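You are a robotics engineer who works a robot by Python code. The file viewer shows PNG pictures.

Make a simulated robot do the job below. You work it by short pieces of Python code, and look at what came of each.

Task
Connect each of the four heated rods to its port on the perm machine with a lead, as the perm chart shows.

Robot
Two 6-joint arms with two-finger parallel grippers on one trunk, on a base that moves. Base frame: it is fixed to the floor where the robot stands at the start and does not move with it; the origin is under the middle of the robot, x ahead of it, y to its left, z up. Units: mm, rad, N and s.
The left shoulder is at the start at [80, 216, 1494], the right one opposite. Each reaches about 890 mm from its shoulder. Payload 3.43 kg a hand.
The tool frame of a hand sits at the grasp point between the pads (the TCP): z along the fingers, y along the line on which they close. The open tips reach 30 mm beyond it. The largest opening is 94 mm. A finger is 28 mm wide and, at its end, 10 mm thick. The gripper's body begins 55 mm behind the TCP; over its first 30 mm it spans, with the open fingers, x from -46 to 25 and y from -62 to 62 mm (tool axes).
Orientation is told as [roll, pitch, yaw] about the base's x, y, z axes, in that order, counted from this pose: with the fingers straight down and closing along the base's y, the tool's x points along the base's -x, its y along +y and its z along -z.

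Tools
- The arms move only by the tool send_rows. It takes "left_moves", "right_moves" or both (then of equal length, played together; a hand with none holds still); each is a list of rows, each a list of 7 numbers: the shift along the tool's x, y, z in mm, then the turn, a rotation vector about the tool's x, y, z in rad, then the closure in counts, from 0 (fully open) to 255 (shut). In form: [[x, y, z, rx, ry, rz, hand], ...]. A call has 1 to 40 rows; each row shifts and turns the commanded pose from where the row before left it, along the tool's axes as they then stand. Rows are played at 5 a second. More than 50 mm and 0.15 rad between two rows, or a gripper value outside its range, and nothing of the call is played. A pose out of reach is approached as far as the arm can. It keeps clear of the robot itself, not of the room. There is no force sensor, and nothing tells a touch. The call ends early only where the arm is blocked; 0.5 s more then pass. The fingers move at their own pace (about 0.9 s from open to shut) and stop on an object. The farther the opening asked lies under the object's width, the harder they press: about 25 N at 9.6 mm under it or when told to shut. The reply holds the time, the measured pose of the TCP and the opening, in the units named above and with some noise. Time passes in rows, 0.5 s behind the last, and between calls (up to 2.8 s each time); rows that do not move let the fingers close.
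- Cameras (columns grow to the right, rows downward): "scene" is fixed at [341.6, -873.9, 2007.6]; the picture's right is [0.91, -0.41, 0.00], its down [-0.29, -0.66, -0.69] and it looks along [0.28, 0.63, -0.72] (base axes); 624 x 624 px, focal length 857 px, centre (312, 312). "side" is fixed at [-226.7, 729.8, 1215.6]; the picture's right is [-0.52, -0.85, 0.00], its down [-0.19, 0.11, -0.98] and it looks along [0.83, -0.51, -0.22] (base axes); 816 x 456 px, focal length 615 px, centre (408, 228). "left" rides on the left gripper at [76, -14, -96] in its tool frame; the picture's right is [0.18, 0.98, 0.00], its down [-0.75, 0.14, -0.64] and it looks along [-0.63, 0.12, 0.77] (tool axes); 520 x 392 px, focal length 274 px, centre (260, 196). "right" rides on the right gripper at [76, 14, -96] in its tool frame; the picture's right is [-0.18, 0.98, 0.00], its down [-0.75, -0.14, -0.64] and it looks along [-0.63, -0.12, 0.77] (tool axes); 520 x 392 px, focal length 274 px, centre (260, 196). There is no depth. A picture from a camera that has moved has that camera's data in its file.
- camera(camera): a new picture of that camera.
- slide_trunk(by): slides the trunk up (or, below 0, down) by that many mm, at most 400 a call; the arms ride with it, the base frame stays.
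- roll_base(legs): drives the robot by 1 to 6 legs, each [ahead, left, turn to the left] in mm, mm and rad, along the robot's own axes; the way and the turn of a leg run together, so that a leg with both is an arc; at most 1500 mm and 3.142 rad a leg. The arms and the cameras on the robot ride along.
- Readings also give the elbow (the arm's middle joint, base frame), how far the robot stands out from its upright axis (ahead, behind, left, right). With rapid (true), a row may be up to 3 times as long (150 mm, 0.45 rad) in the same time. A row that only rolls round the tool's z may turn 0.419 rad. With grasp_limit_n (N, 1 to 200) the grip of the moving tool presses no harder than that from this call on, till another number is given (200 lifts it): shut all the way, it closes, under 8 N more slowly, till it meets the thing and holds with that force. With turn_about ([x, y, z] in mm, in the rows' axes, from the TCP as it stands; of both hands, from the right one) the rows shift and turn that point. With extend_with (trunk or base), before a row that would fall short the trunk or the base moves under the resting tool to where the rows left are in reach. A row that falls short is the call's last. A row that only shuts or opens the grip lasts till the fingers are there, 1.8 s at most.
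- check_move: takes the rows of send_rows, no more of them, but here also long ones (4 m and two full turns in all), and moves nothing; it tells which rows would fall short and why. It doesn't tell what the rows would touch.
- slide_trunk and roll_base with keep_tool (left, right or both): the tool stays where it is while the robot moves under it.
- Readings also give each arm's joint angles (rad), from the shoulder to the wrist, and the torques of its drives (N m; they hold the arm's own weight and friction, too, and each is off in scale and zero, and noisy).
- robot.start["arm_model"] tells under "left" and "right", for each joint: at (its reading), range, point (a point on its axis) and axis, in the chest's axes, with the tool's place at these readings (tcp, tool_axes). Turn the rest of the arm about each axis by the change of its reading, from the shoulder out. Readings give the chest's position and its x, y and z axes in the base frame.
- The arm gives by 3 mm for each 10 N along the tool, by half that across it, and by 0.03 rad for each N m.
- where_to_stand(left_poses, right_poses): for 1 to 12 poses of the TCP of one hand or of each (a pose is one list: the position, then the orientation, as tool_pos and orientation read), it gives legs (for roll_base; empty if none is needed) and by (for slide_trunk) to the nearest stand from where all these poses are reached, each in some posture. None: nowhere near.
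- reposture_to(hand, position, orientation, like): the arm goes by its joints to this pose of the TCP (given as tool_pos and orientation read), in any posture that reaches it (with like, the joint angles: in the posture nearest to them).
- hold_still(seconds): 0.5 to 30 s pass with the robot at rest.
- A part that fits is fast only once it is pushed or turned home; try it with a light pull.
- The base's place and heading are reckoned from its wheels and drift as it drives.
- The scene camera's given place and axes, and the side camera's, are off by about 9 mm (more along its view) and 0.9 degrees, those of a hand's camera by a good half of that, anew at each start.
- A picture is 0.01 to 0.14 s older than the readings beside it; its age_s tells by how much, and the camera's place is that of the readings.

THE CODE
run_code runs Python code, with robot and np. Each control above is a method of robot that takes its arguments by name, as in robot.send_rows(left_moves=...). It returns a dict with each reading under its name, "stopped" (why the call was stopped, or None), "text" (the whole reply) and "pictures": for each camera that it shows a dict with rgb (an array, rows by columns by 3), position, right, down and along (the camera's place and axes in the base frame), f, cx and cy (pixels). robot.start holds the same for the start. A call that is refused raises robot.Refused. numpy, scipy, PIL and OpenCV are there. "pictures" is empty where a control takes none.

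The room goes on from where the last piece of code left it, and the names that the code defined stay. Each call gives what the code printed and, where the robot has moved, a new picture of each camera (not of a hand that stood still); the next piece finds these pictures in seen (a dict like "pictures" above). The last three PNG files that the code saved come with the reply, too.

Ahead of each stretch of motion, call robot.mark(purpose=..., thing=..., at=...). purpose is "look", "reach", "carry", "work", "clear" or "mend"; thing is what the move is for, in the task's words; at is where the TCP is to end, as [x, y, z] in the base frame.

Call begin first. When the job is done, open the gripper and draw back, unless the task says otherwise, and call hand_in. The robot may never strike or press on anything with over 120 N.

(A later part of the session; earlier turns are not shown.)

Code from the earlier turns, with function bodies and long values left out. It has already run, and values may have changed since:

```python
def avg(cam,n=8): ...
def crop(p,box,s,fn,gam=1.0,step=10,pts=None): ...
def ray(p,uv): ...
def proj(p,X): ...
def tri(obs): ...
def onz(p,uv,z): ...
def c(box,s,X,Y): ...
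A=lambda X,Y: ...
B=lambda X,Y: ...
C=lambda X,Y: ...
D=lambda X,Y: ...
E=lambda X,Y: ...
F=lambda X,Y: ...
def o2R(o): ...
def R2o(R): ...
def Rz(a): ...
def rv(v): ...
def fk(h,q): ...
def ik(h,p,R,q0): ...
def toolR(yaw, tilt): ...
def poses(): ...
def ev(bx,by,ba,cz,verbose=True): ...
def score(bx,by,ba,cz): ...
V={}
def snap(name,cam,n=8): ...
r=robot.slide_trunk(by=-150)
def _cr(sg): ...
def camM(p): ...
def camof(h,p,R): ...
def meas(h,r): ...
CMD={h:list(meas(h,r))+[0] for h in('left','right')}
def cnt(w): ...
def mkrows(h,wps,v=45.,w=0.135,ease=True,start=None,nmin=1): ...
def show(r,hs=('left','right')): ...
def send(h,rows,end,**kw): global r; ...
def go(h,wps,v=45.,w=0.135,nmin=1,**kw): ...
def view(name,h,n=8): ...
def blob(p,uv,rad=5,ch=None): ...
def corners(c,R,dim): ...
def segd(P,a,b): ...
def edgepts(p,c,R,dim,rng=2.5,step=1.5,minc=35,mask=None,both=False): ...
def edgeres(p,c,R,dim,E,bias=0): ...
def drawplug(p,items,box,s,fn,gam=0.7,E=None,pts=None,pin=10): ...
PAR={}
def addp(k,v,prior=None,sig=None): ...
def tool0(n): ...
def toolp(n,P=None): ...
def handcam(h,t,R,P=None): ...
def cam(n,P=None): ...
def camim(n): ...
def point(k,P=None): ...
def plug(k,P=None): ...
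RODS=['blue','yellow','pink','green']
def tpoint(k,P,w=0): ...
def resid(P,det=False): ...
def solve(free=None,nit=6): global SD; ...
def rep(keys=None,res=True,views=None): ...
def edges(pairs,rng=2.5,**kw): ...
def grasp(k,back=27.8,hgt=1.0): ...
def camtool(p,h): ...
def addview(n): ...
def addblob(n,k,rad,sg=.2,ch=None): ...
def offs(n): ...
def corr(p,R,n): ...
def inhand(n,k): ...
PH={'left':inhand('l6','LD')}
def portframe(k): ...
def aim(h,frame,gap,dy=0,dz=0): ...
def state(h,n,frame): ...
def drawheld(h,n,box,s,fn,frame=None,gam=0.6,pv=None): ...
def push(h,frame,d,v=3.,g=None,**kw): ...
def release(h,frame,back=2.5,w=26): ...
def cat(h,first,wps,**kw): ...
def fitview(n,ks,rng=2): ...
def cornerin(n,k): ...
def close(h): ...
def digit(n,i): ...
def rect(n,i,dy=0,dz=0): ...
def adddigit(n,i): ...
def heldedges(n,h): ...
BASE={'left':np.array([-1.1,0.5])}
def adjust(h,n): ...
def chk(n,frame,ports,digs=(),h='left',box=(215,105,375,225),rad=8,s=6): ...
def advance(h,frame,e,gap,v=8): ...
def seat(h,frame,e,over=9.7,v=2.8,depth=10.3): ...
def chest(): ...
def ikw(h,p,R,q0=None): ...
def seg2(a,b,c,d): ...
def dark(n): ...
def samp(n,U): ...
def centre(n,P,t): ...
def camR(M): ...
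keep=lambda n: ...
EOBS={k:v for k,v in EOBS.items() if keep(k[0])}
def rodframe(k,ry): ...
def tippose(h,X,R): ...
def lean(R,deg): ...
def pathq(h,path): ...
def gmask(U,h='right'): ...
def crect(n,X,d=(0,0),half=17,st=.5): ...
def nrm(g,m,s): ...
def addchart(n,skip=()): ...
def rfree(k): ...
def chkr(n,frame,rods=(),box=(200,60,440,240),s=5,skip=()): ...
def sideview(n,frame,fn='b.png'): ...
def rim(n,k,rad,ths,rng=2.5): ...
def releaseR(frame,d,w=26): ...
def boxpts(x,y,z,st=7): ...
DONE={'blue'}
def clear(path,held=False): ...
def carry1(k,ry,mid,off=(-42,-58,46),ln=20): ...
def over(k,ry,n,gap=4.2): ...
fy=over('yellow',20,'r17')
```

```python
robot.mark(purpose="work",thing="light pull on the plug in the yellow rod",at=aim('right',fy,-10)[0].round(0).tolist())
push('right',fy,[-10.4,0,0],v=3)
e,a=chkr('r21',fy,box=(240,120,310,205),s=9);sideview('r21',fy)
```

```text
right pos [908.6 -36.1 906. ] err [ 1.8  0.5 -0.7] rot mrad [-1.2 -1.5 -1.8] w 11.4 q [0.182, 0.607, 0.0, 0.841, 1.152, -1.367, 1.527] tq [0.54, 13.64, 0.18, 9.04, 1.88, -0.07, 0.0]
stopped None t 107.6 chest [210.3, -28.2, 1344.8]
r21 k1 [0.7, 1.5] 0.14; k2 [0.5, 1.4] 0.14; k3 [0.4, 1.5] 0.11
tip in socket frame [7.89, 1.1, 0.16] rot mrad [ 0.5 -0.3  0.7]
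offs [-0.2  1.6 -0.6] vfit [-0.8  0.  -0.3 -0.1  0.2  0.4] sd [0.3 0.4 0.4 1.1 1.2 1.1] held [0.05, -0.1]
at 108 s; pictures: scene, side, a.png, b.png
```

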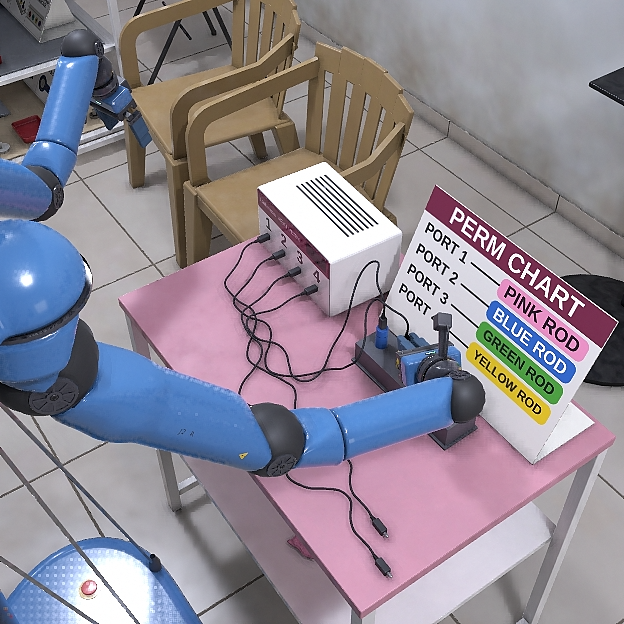

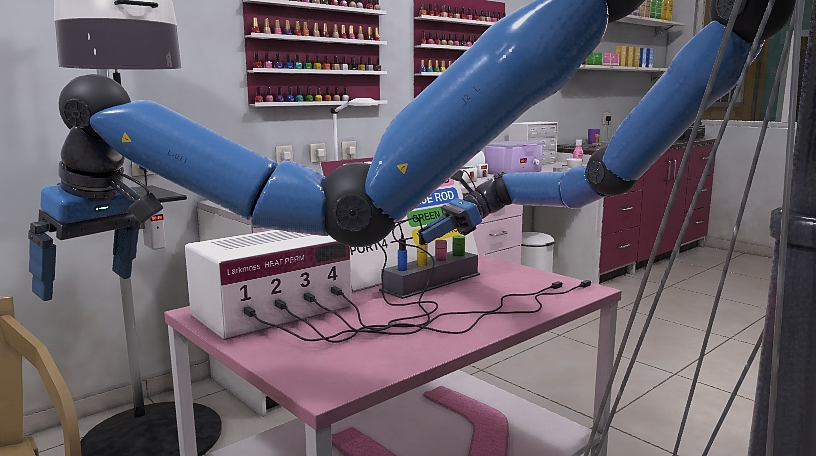

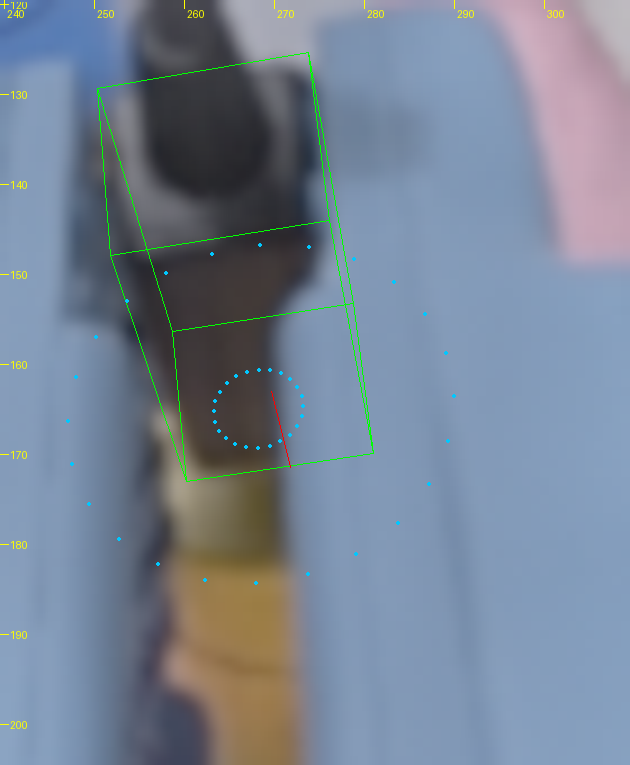

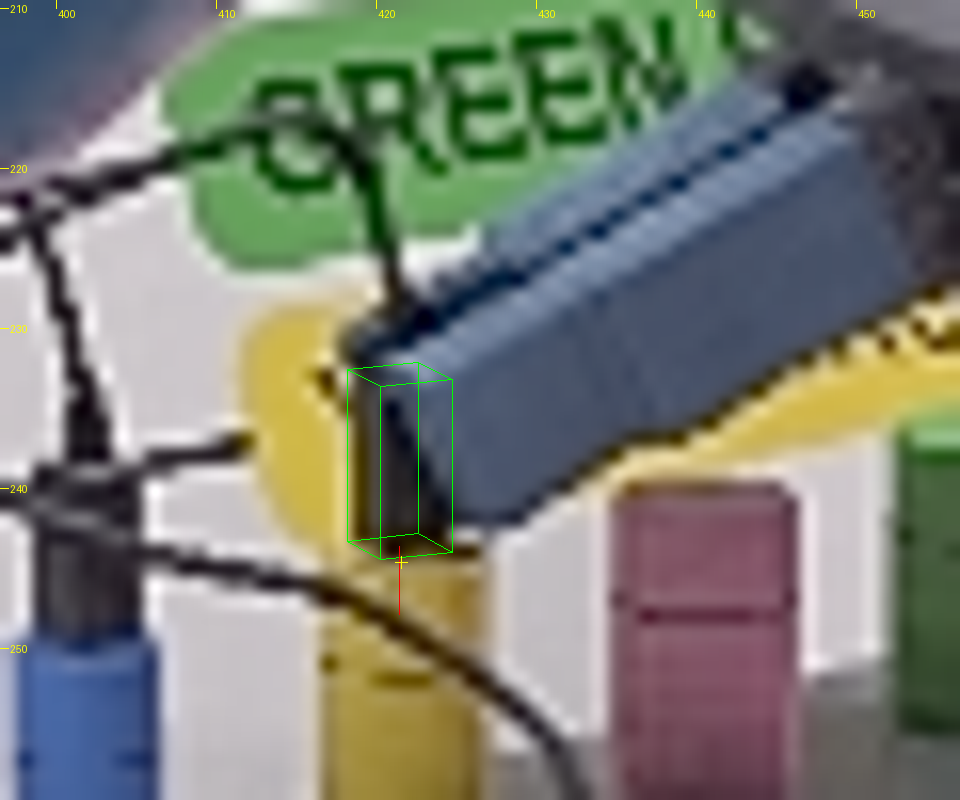

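```python
robot.mark(purpose="clear",thing="plug in the yellow rod",at=(CMD['right'][0]-CMD['right'][1][:,2]*45).round(0).tolist())
f=releaseR(fy,[2.4,-0.5,0]);p,R,_=f[1]
rows,end=cat('right',f,[(p-R[:,2]*45+[0,0,5],R,None)],v=20)
send('right',rows,end);view('r22','right');addview('r22');addchart('r22');solve(lambda k:k=='v_r22');DONE.add('yellow')
crop(V['r22'],(180,20,420,240),4,'a.png',0.7,pts=[proj(cam('r22'),point(k))-0.5 for k in RODS])
snap('sd22','side',8);crop(V['sd22'],(370,205,610,310),6,'b.png',0.7,pts=[proj(cam('sd0'),plug(k)[0])-0.5 for k in('RA','RB2')])
def toplug(k,w1,w2):
    pg,Rg=grasp(k,hgt=1.2);yg=PAR['pl_'+k][2]/1000
    wp=[w1,w2,(pg-Rg[:,2]*50,lean(toolR(yg,np.radians(20)),4),None),(pg-Rg[:,2]*24-[0.6,0,0],Rg,None)]
    rows,end,path=mkrows('right',wp,v=35,w=0.13);clear(path);pathq('right',path);t=robot.check_move(right_moves=rows)['text'];print(len(rows),t)
    return pg,rows,end,'every row' in t
pg,rows,end,ok=toplug('RB2',(np.array([845,-140,945.]),lean(toolR(np.radians(-93),np.radians(-46)),7),None),(np.array([770,-205,905.]),lean(toolR(np.radians(-86),np.radians(-5)),19),None))
```

```text
right pos [901.7 -75.8 929.1] err [1.8 1.  0.9] rot mrad [2.1 0.1 0.8] w 26.1 q [0.257, 0.565, 0.0, 0.984, 1.14, -1.477, 1.59] tq [-0.57, 14.04, 0.04, 8.4, 1.71, -0.04, -0.07]
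stopped None t 109.9 chest [210.3, -28.3, 1344.8]
r22 k1 [-1.7, 1.0] 0.17; k2 [-1.6, 1.0] 0.15; k3 [-1.5, 1.1] 0.12; k4 [-1.0, 0.9] 0.14
rods/holder/chart/table 30/76/109/124 45/83/134/129 57/88/156/130 68/92/172/127 81/96/185/121 94/99/196/113 104/104/206/104 115/110/215/95 126/116/223/86 139/123/231/80 154/133/240/72 162/143/248/63 159/151/251/52 154/144/248/35 151/136/244/22
1.09/-1.53 1.27/-1.63 1.41/-1.72 1.53/-1.77 1.64/-1.79 1.73/-1.80 1.80/-1.79 1.87/-1.76 1.92/-1.72 1.93/-1.75 1.92/-1.78 1.90/-1.81 1.85/-1.82 1.75/-1.81 1.68/-1.79
15 every row is in reach
at 110 s; pictures: scene, right, side, a.png, b.png
```

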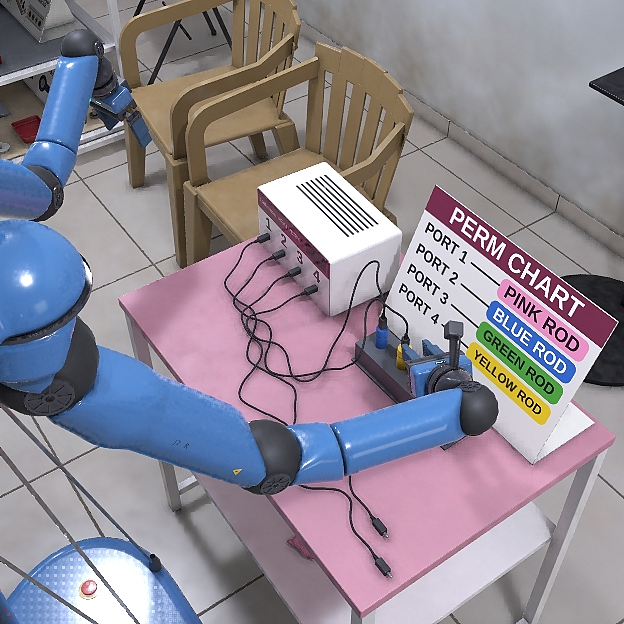

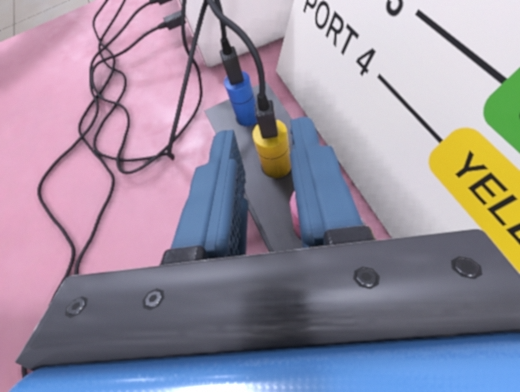

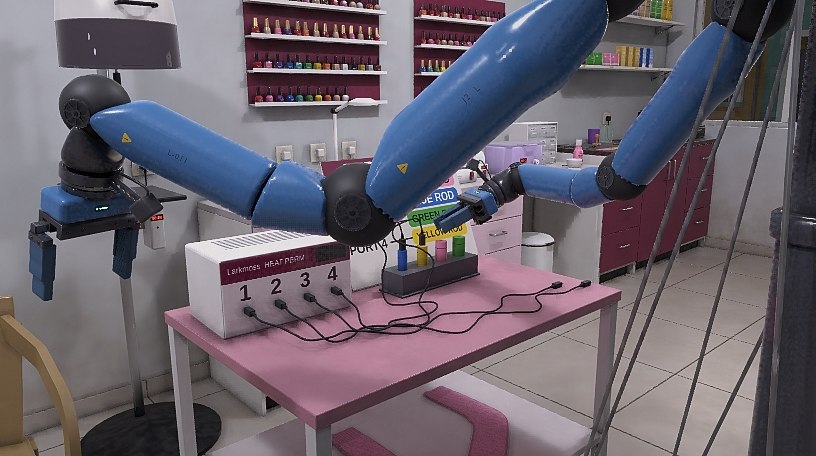

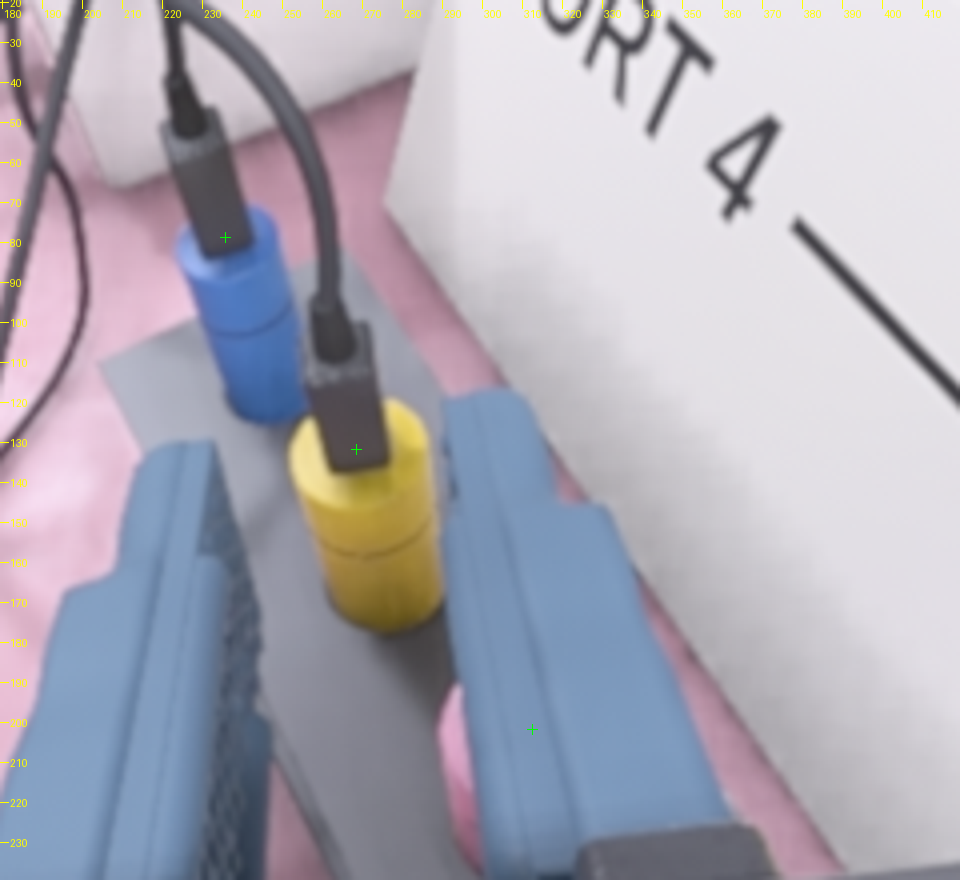

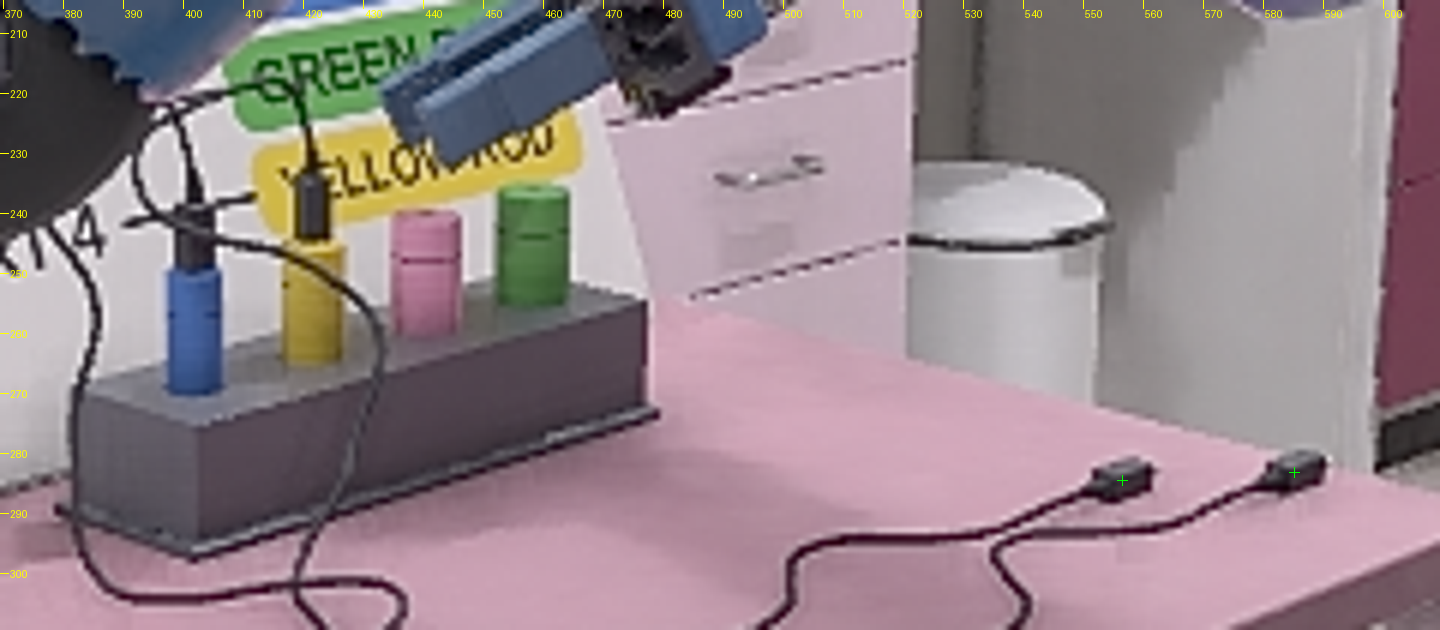

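```python
assert ok
robot.mark(purpose="reach",thing="right plug of port 1's lead",at=pg.round(0).tolist())
send('right',rows,end);view('r23','right');addview('r23')
drawplug(camim('r23'),[plug(k) for k in('RA','RB2')],(100,40,340,210),5,'a.png')
```

```text
right pos [ 729.9 -234.8  835.1] err [ 0.8 -0.3 -1.8] rot mrad [ 1.8 -3.4  3. ] w 26.1 q [-0.002, 0.11, 0.0, 1.682, -0.447, -1.791, 1.522] tq [-0.16, 8.28, 0.68, 8.17, -0.42, -0.03, 0.15]
stopped None t 113.3 chest [210.1, -28.4, 1344.8]
at 113 s; pictures: scene, right, side, a.png
```

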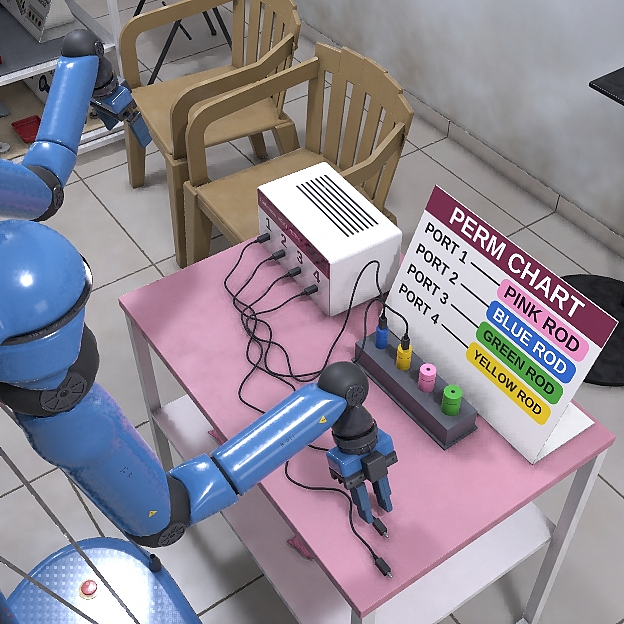

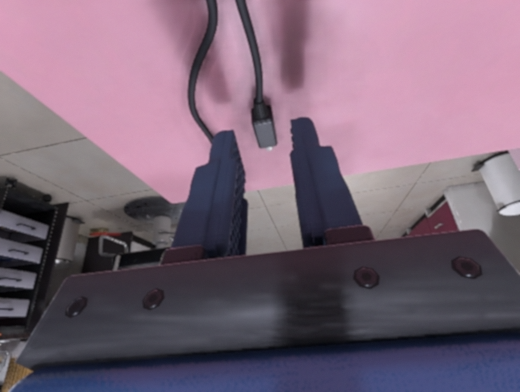

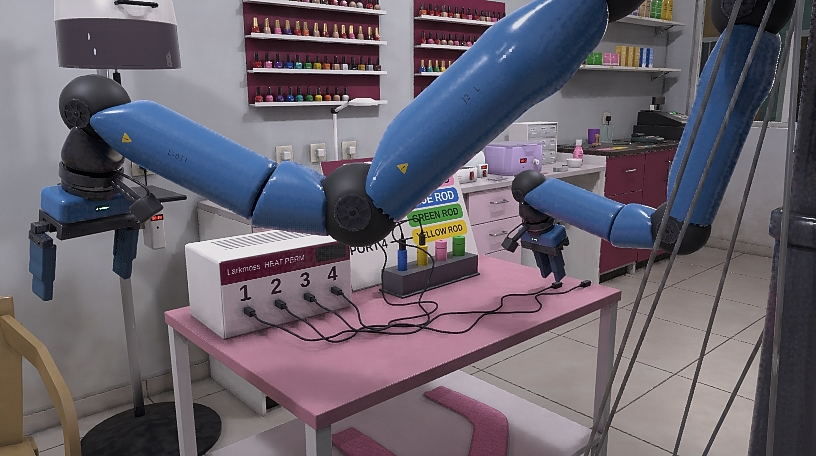

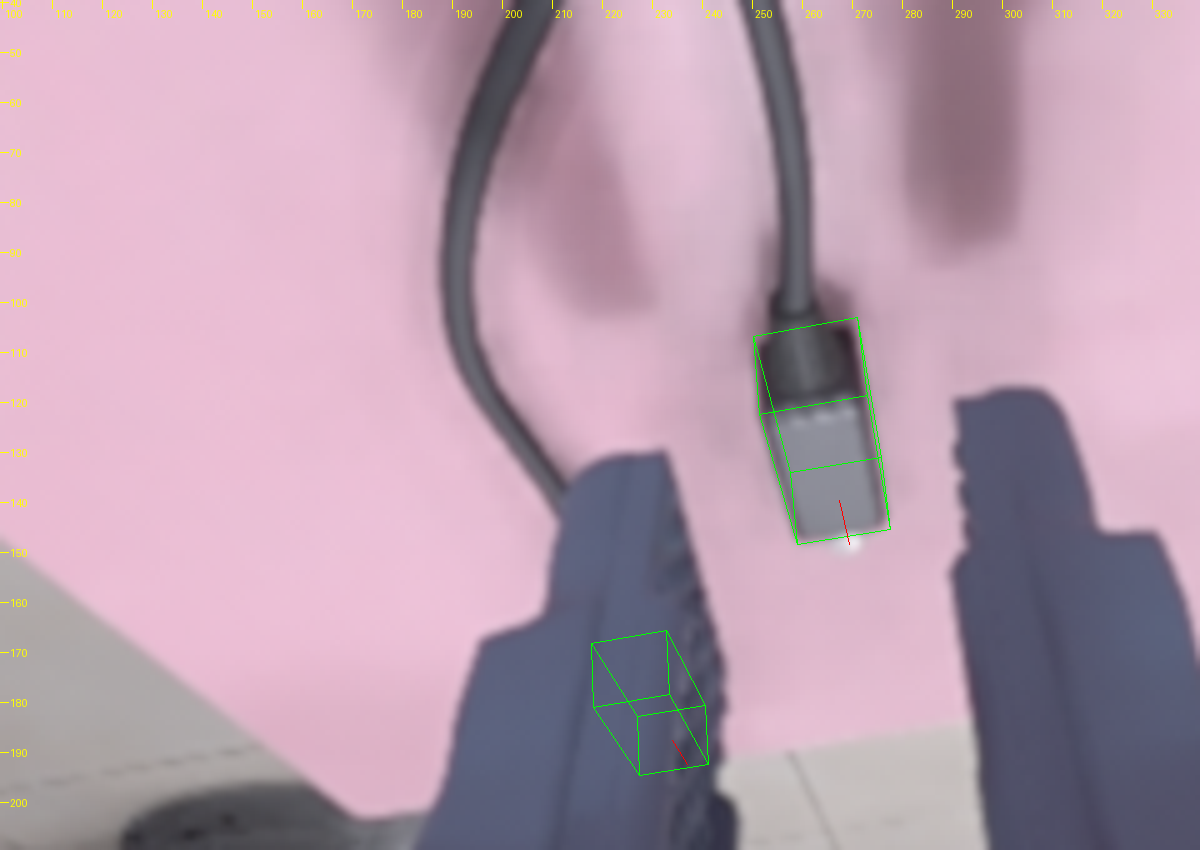

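```python
fitview('r23',['RB2']);cornerin('r23','RB2')
pg,Rg=grasp('RB2',hgt=1.3,back=27.8);o=0.6*offs('r23')[0]
go('right',[(pg-o,Rg,None)],v=12);view('r24','right');addview('r24')
fitview('r24',['RB2'],3);cornerin('r24','RB2')
drawplug(camim('r24'),[plug(k) for k in('RB2',)],(170,90,320,200),7,'b.png',E=EOBS[('r24','RB2')])
```

```text
v_r23 [0.27, 0.22, -0.11, 0.05, -0.05, 0.03] +- [0.09, 0.43, 0.34, 1.19, 1.19, 1.18]
pl_RB2 [733.23, -259.58, -1430.3] +- [0.02, 0.04, 2.97]
r23 RB2e 0.13(52)
corner in plug frame [-24.6   0.5  16.6] offs [ 1.1 -0.7 -0.8]
right pos [ 731.  -245.7  814.9] err [ 0.5 -1.6 -0.9] rot mrad [1.3 0.2 0.3] w 26.1 q [0.023, 0.103, 0.0, 1.625, -0.44, -1.723, 1.529] tq [-0.04, 7.71, 0.52, 8.5, -0.28, -0.14, 0.05]
stopped None t 114.1 chest [210.2, -28.4, 1344.8]
v_r24 [-0.36, 0.27, 0.12, 0.02, -0.04, -0.06] +- [0.06, 0.42, 0.29, 1.2, 1.19, 1.17]
pl_RB2 [733.23, -259.58, -1430.08] +- [0.02, 0.04, 2.49]
r24 RB2e 0.16(56)
corner in plug frame [-14.9  -0.6  -4.4] offs [ 0.1 -0.9 -0.6]
at 114 s; pictures: scene, right, side, b.png
```

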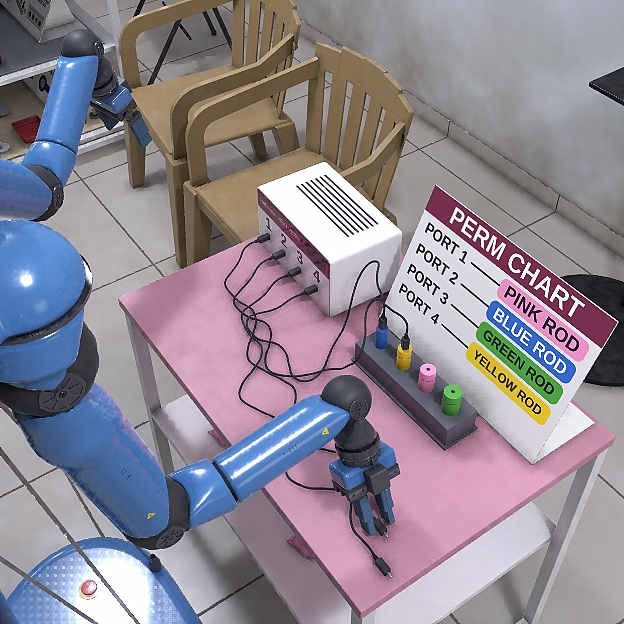

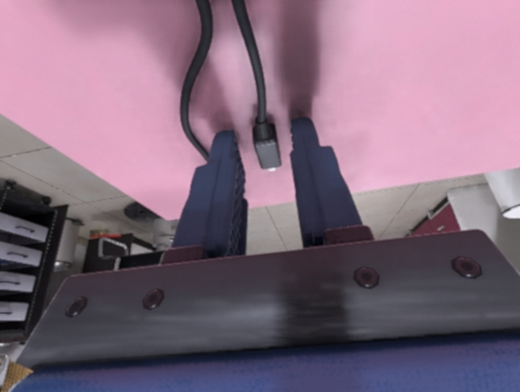

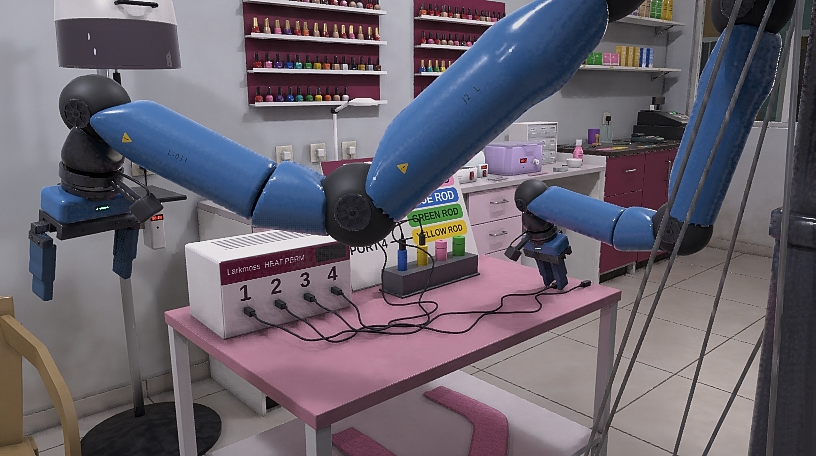

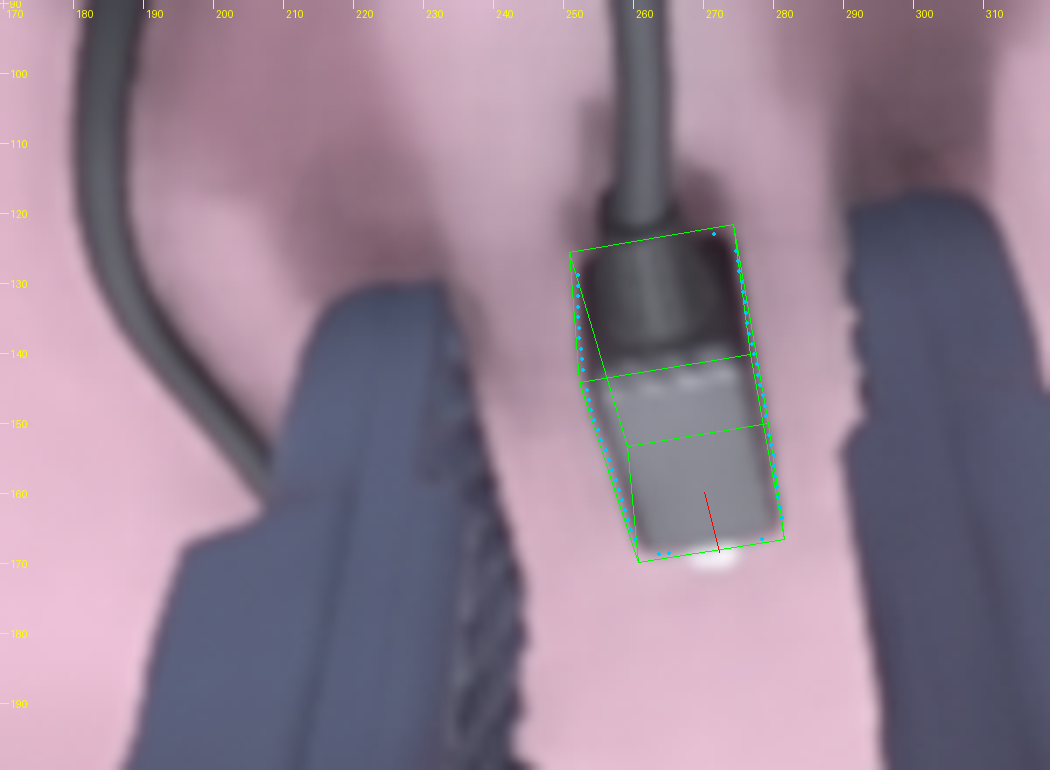

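```python
Bp=[(190,290),(196,299),(203,309),(203,320),(202,330),(210,336),(228,338),(243,340),(252,347),(253,360),(247,375),(246,387),(256,394),(280,399),(298,405),(304,415),(303,435),(299,452),(306,461),(325,467),(345,467),(357,473),(362,483),(361,498),(366,510),(377,523),(384,532)]
Xb=np.array([onz(cam('sc0'),u,782.5) for u in Bp]);print('lead length',np.linalg.norm(np.diff(Xb,axis=0),axis=1).sum(),'span',np.linalg.norm(point('p1')-point('pink')))
close('right');view('r25','right');addview('r25')
PH['right']=inhand('r24','RB2');BASE['right']=heldedges('r24','right');print(PH['right'][0],BASE['right'].tolist(),heldedges('r25','right').tolist())
adjust('right','r25');assert 10<r['right_grip_width']<13
fp,rows,end,ok=carry1('pink',25,(775,-225,880))
assert ok
robot.mark(purpose="carry",thing="right plug of port 1's lead to the pink rod",at=aim('right',fp,-10)[0].round(0).tolist())
send('right',rows,end);view('r26','right');addview('r26');print(heldedges('r26','right').tolist())
crop(V['r26'],(160,0,440,240),5,'a.png',0.7,pts=[proj(cam('r26'),point(k))-0.5 for k in RODS])
```

```text
lead length 785.4450390183259 span 505.46195651509873
right pos [ 730.  -246.   816.7] err [-0.5 -1.9  0.9] rot mrad [1.3 0.2 0.3] w 11.3 q [0.024, 0.101, 0.0, 1.628, -0.44, -1.724, 1.525] tq [-0.21, 7.93, 0.34, 8.91, -0.35, -0.16, 0.1]
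stopped None t 115.2 chest [210.2, -28.3, 1344.8]
[-1.3  0.  32.3] [-0.75, 0.2] [-0.85, 0.05]
in-hand shift up, pitch [-0.08, 0.49] [0.0, -0.05000000000000002]
rods/holder/chart/table 152/135/243/20 156/147/250/41 162/154/253/56 169/150/254/67 169/146/253/76 161/143/251/83 153/140/248/90 146/139/244/97 139/135/239/103 130/129/231/109 120/122/220/115 107/115/208/121 92/108/194/127 78/101/178/133 67/96/160/139 64/95/151/141
1.67/-1.78 1.77/-1.82 1.85/-1.84 1.91/-1.85 1.95/-1.84 1.97/-1.82 1.98/-1.80 1.98/-1.76 1.94/-1.77 1.89/-1.78 1.82/-1.78 1.73/-1.76 1.64/-1.72 1.53/-1.68 1.40/-1.63 1.34/-1.60
[[250.0, 49.0], [282.0, 85.0], [322.0, 128.0], [373.0, 183.0]]
16 every row is in reach
right pos [ 862.7 -143.7  961.2] err [0.4 0.1 1.4] rot mrad [ 1.2  1.  -3.1] w 11.3 q [0.393, 0.407, 0.0, 1.342, 1.138, -1.602, 1.752] tq [0.07, 11.56, 0.77, 8.91, 1.65, 0.07, 0.1]
stopped None t 119.0 chest [210.0, -28.3, 1344.8]
[-1.0, -0.05]
at 119 s; pictures: scene, right, side, a.png
```

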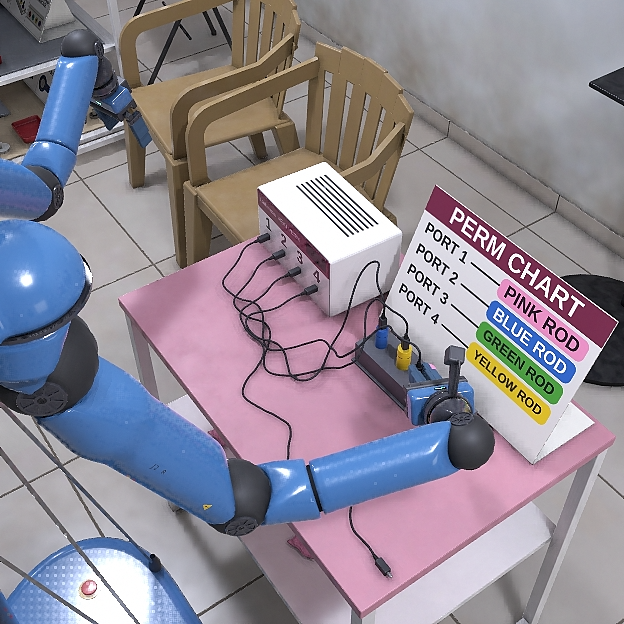

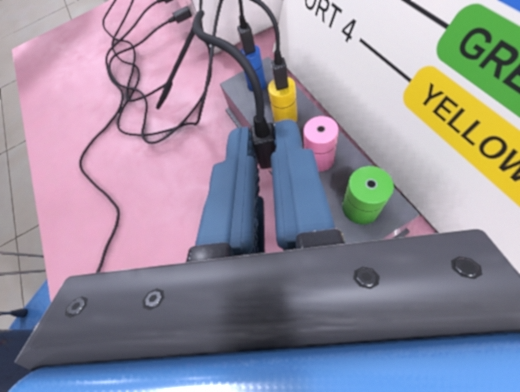

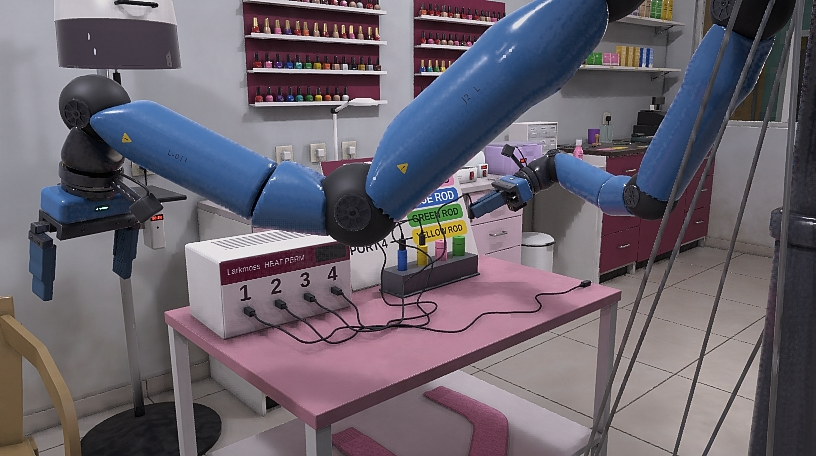

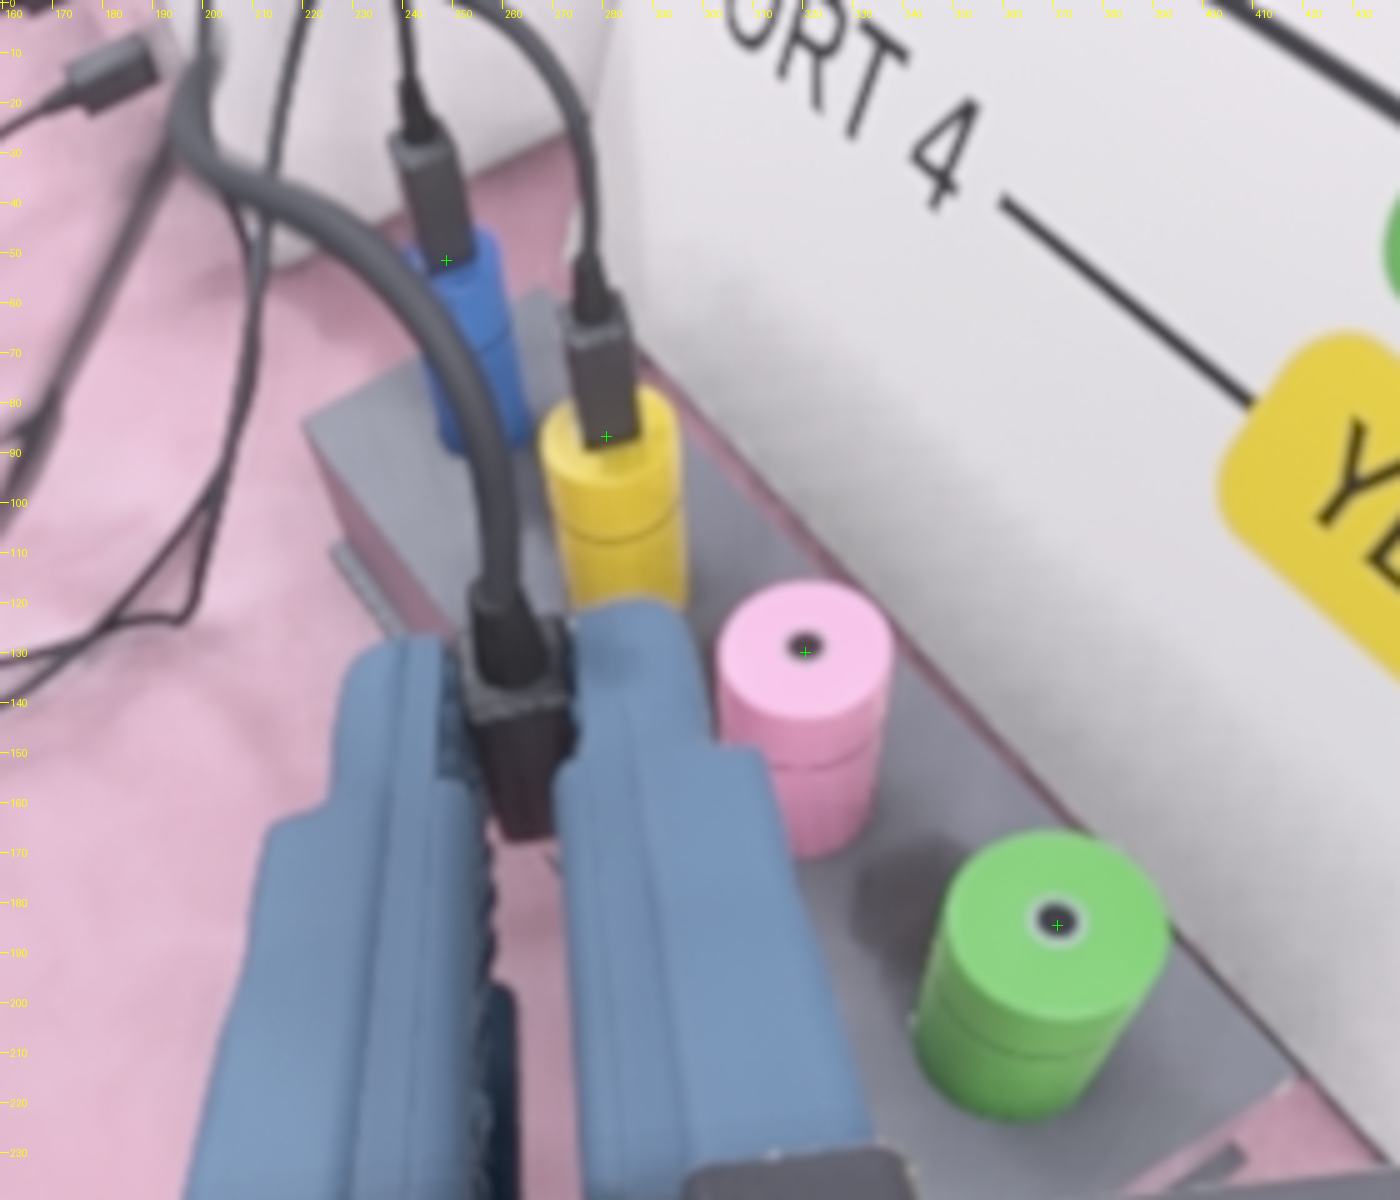

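```python
for k,rad in(('pink',6),('green',7.5)): addblob('r26',k,rad,.15)
addchart('r26');solve(rfree);rep(['he_right','v_r26','hold']+['d_'+k for k in RODS],views=['r26'])
PH['right']=inhand('r24','RB2');BASE['right']=heldedges('r24','right');adjust('right','r25');print(heldedges('r26','right').tolist());BASE['right']=heldedges('r26','right')
fp=over('pink',25,'r26')
e,a=chkr('r27',fp,box=(240,135,310,205),s=12);sideview('r27',fp)
```

```text
r26 pink pred [321.1 130.5] seen [321.1 129.2]
r26 green pred [371.5 185. ] seen [371.5 184.1]
r26 k3 [-0.5, 1.6] 0.15; k4 [-0.3, 1.3] 0.15; k5 [-0.2, 1.3] 0.10
he_right [-3.3, -4.26, 2.66, -0.83, -11.05, -3.62] +- [0.1, 0.09, 0.08, 0.67, 0.81, 1.01]
v_r26 [-0.14, -0.35, -0.6, -0.37, 0.33, 0.43] +- [0.26, 0.31, 0.39, 1.1, 1.12, 1.0]
hold [899.51, 51.97, 876.51, 200.92, 62.08] +- [0.47, 0.56, 0.37, 3.89, 0.25]
d_blue [0.05, 0.01, -0.04] +- [0.42, 0.43, 0.27]
d_yellow [-0.05, 0.01, -0.03] +- [0.29, 0.31, 0.27]
d_pink [-0.04, -0.04, 0.1] +- [0.29, 0.31, 0.27]
d_green [0.04, 0.02, -0.04] +- [0.42, 0.43, 0.28]
r26 pink [0.0, 0.0]; r26 green [0.0, -0.0]; r26 k3 [-0.1, 0.0]; r26 k4 [-0.1, -0.0]; r26 k5 [-0.0, -0.0]
in-hand shift up, pitch [-0.08, 0.52] [0.0, 0.0]
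[-1.0, -0.05]
rods/holder/chart/table 61/93/144/140 53/88/130/138 41/83/116/132 31/76/104/126 23/69/92/118 10/56/81/106 3/49/78/98
right pos [917.7 -97.4 918.9] err [1.1 0.1 1.6] rot mrad [ 0.9 -0.2 -3.9] w 11.3 q [0.286, 0.574, 0.0, 0.934, 1.141, -1.405, 1.58] tq [-0.24, 13.95, 0.17, 8.99, 1.52, -0.13, 0.07]
stopped None t 121.4 chest [210.2, -28.4, 1344.8]
r27 k3 [0.1, 1.9] 0.14; k4 [0.0, 1.7] 0.14; k5 [0.0, 1.8] 0.10
tip in socket frame [-5.18, -0.45, -0.81] rot mrad [ 3.3  0.4 -0.8]
offs [-1.9  0.2 -0.8] vfit [-0.8 -0.3 -0.5 -0.2  0.4  0.1] sd [0.2 0.2 0.3 1.1 1.2 1. ] held [-0.05, -0.05]
at 122 s; pictures: scene, right, side, a.png, b.png
```

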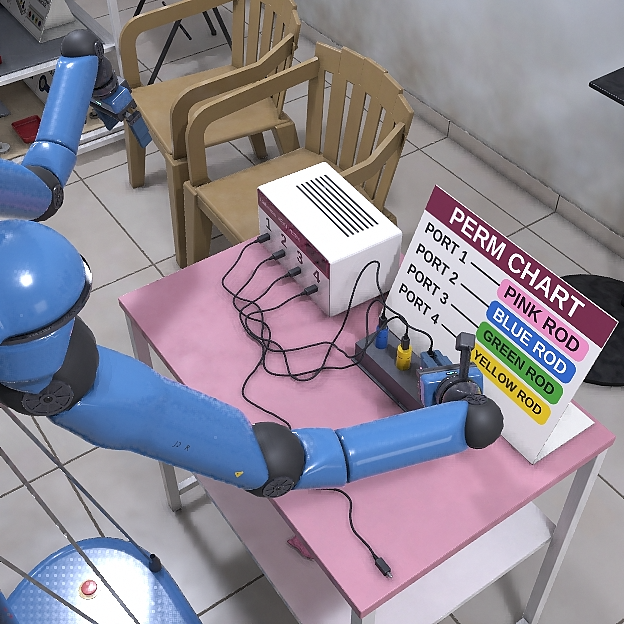

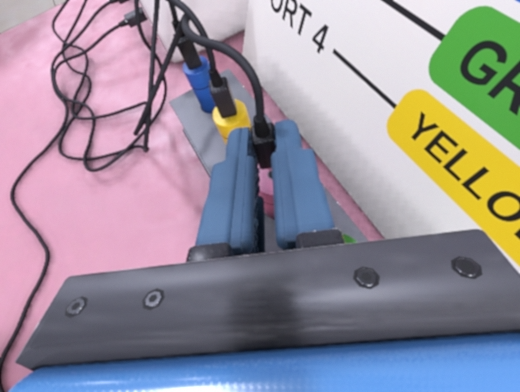

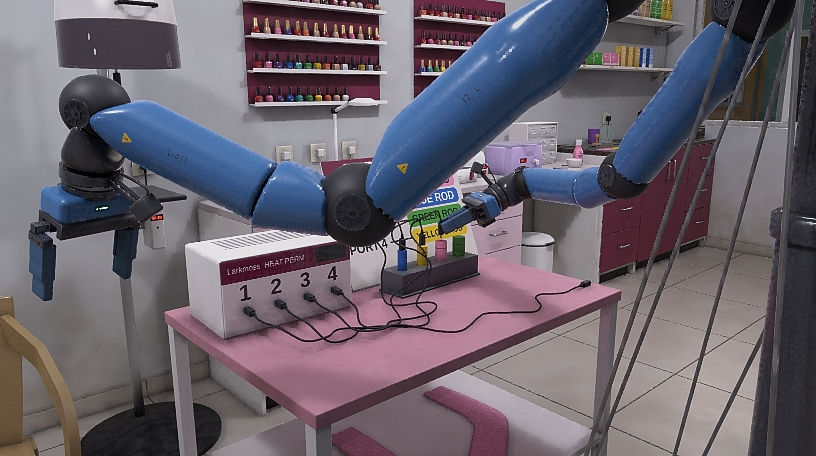

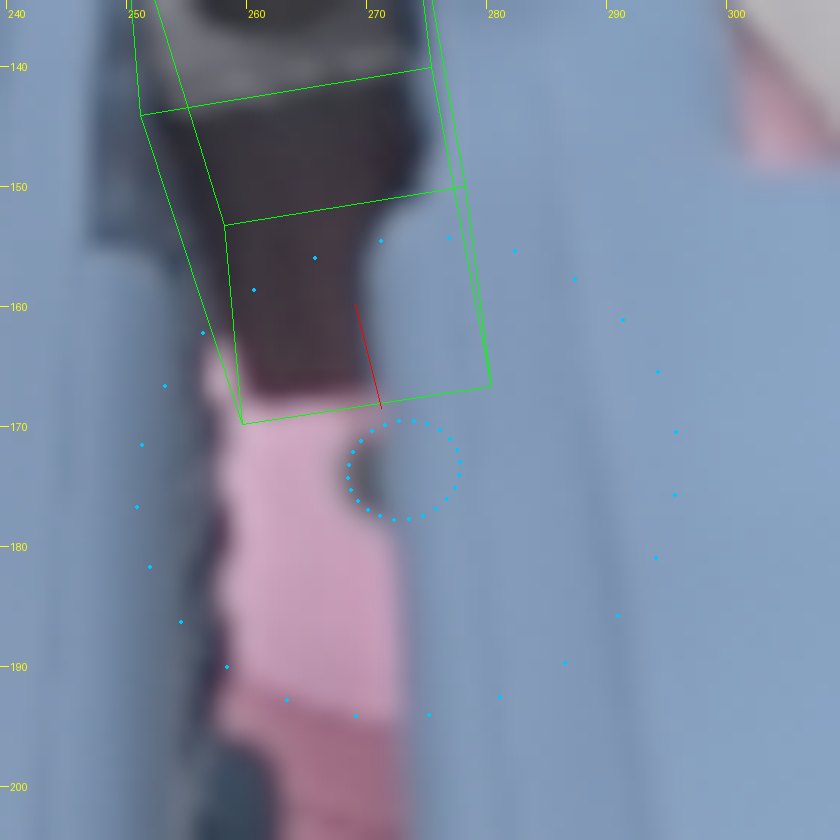

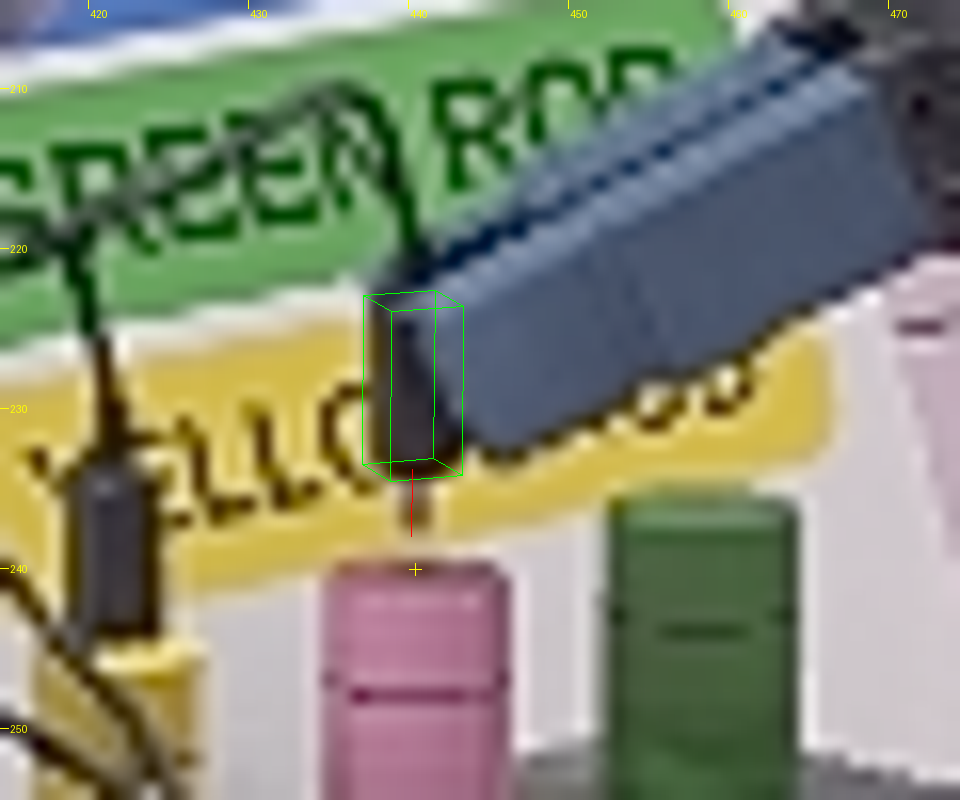

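```python
def seat2(frame,e,over=7.8,depth=10.2):
    p,R,_=CMD['right'];F=frame[1]
    a=p+F@np.array([max(0.3,-e[0]-2.8),-e[1],-e[2]]);b=p+F@np.array([-e[0]+depth+over,-e[1],-e[2]])
    r1,end,_=mkrows('right',[(a,R,None)],v=3);r2,end,_=mkrows('right',[(b,R,None)],v=2.8,start=end)
    return send('right',r1+r2,end)
robot.mark(purpose="work",thing="press the plug into the pink rod",at=aim('right',fp,-10)[0].round(0).tolist())
seat2(fp,np.array([-5.0,-0.2,-0.45]))
e,a=chkr('r28',fp,box=(240,120,310,205),s=9);sideview('r28',fp)
```

```text
right pos [917.  -98.1 902.1] err [ 0.3 -0.1  7.8] rot mrad [17.3 -8.9 -0.9] w 11.3 q [0.291, 0.607, 0.0, 0.808, 1.175, -1.375, 1.485] tq [0.2, 7.54, 0.18, 2.01, -2.49, 0.51, -0.13]
stopped None t 123.7 chest [208.8, -28.2, 1344.9]
r28 k4 [-0.3, 0.9] 0.12
tip in socket frame [9.46, -0.05, 0.42] rot mrad [ 0.6 19.3  4.6]
offs [-9.7  0.2  0.7] vfit [-0.  -0.3 -0.2 -0.1  0.1 -0.1] sd [0.4 0.3 0.5 1.2 1.2 1.2] held [0.25, -0.05]
at 124 s; pictures: scene, right, side, a.png, b.png
```

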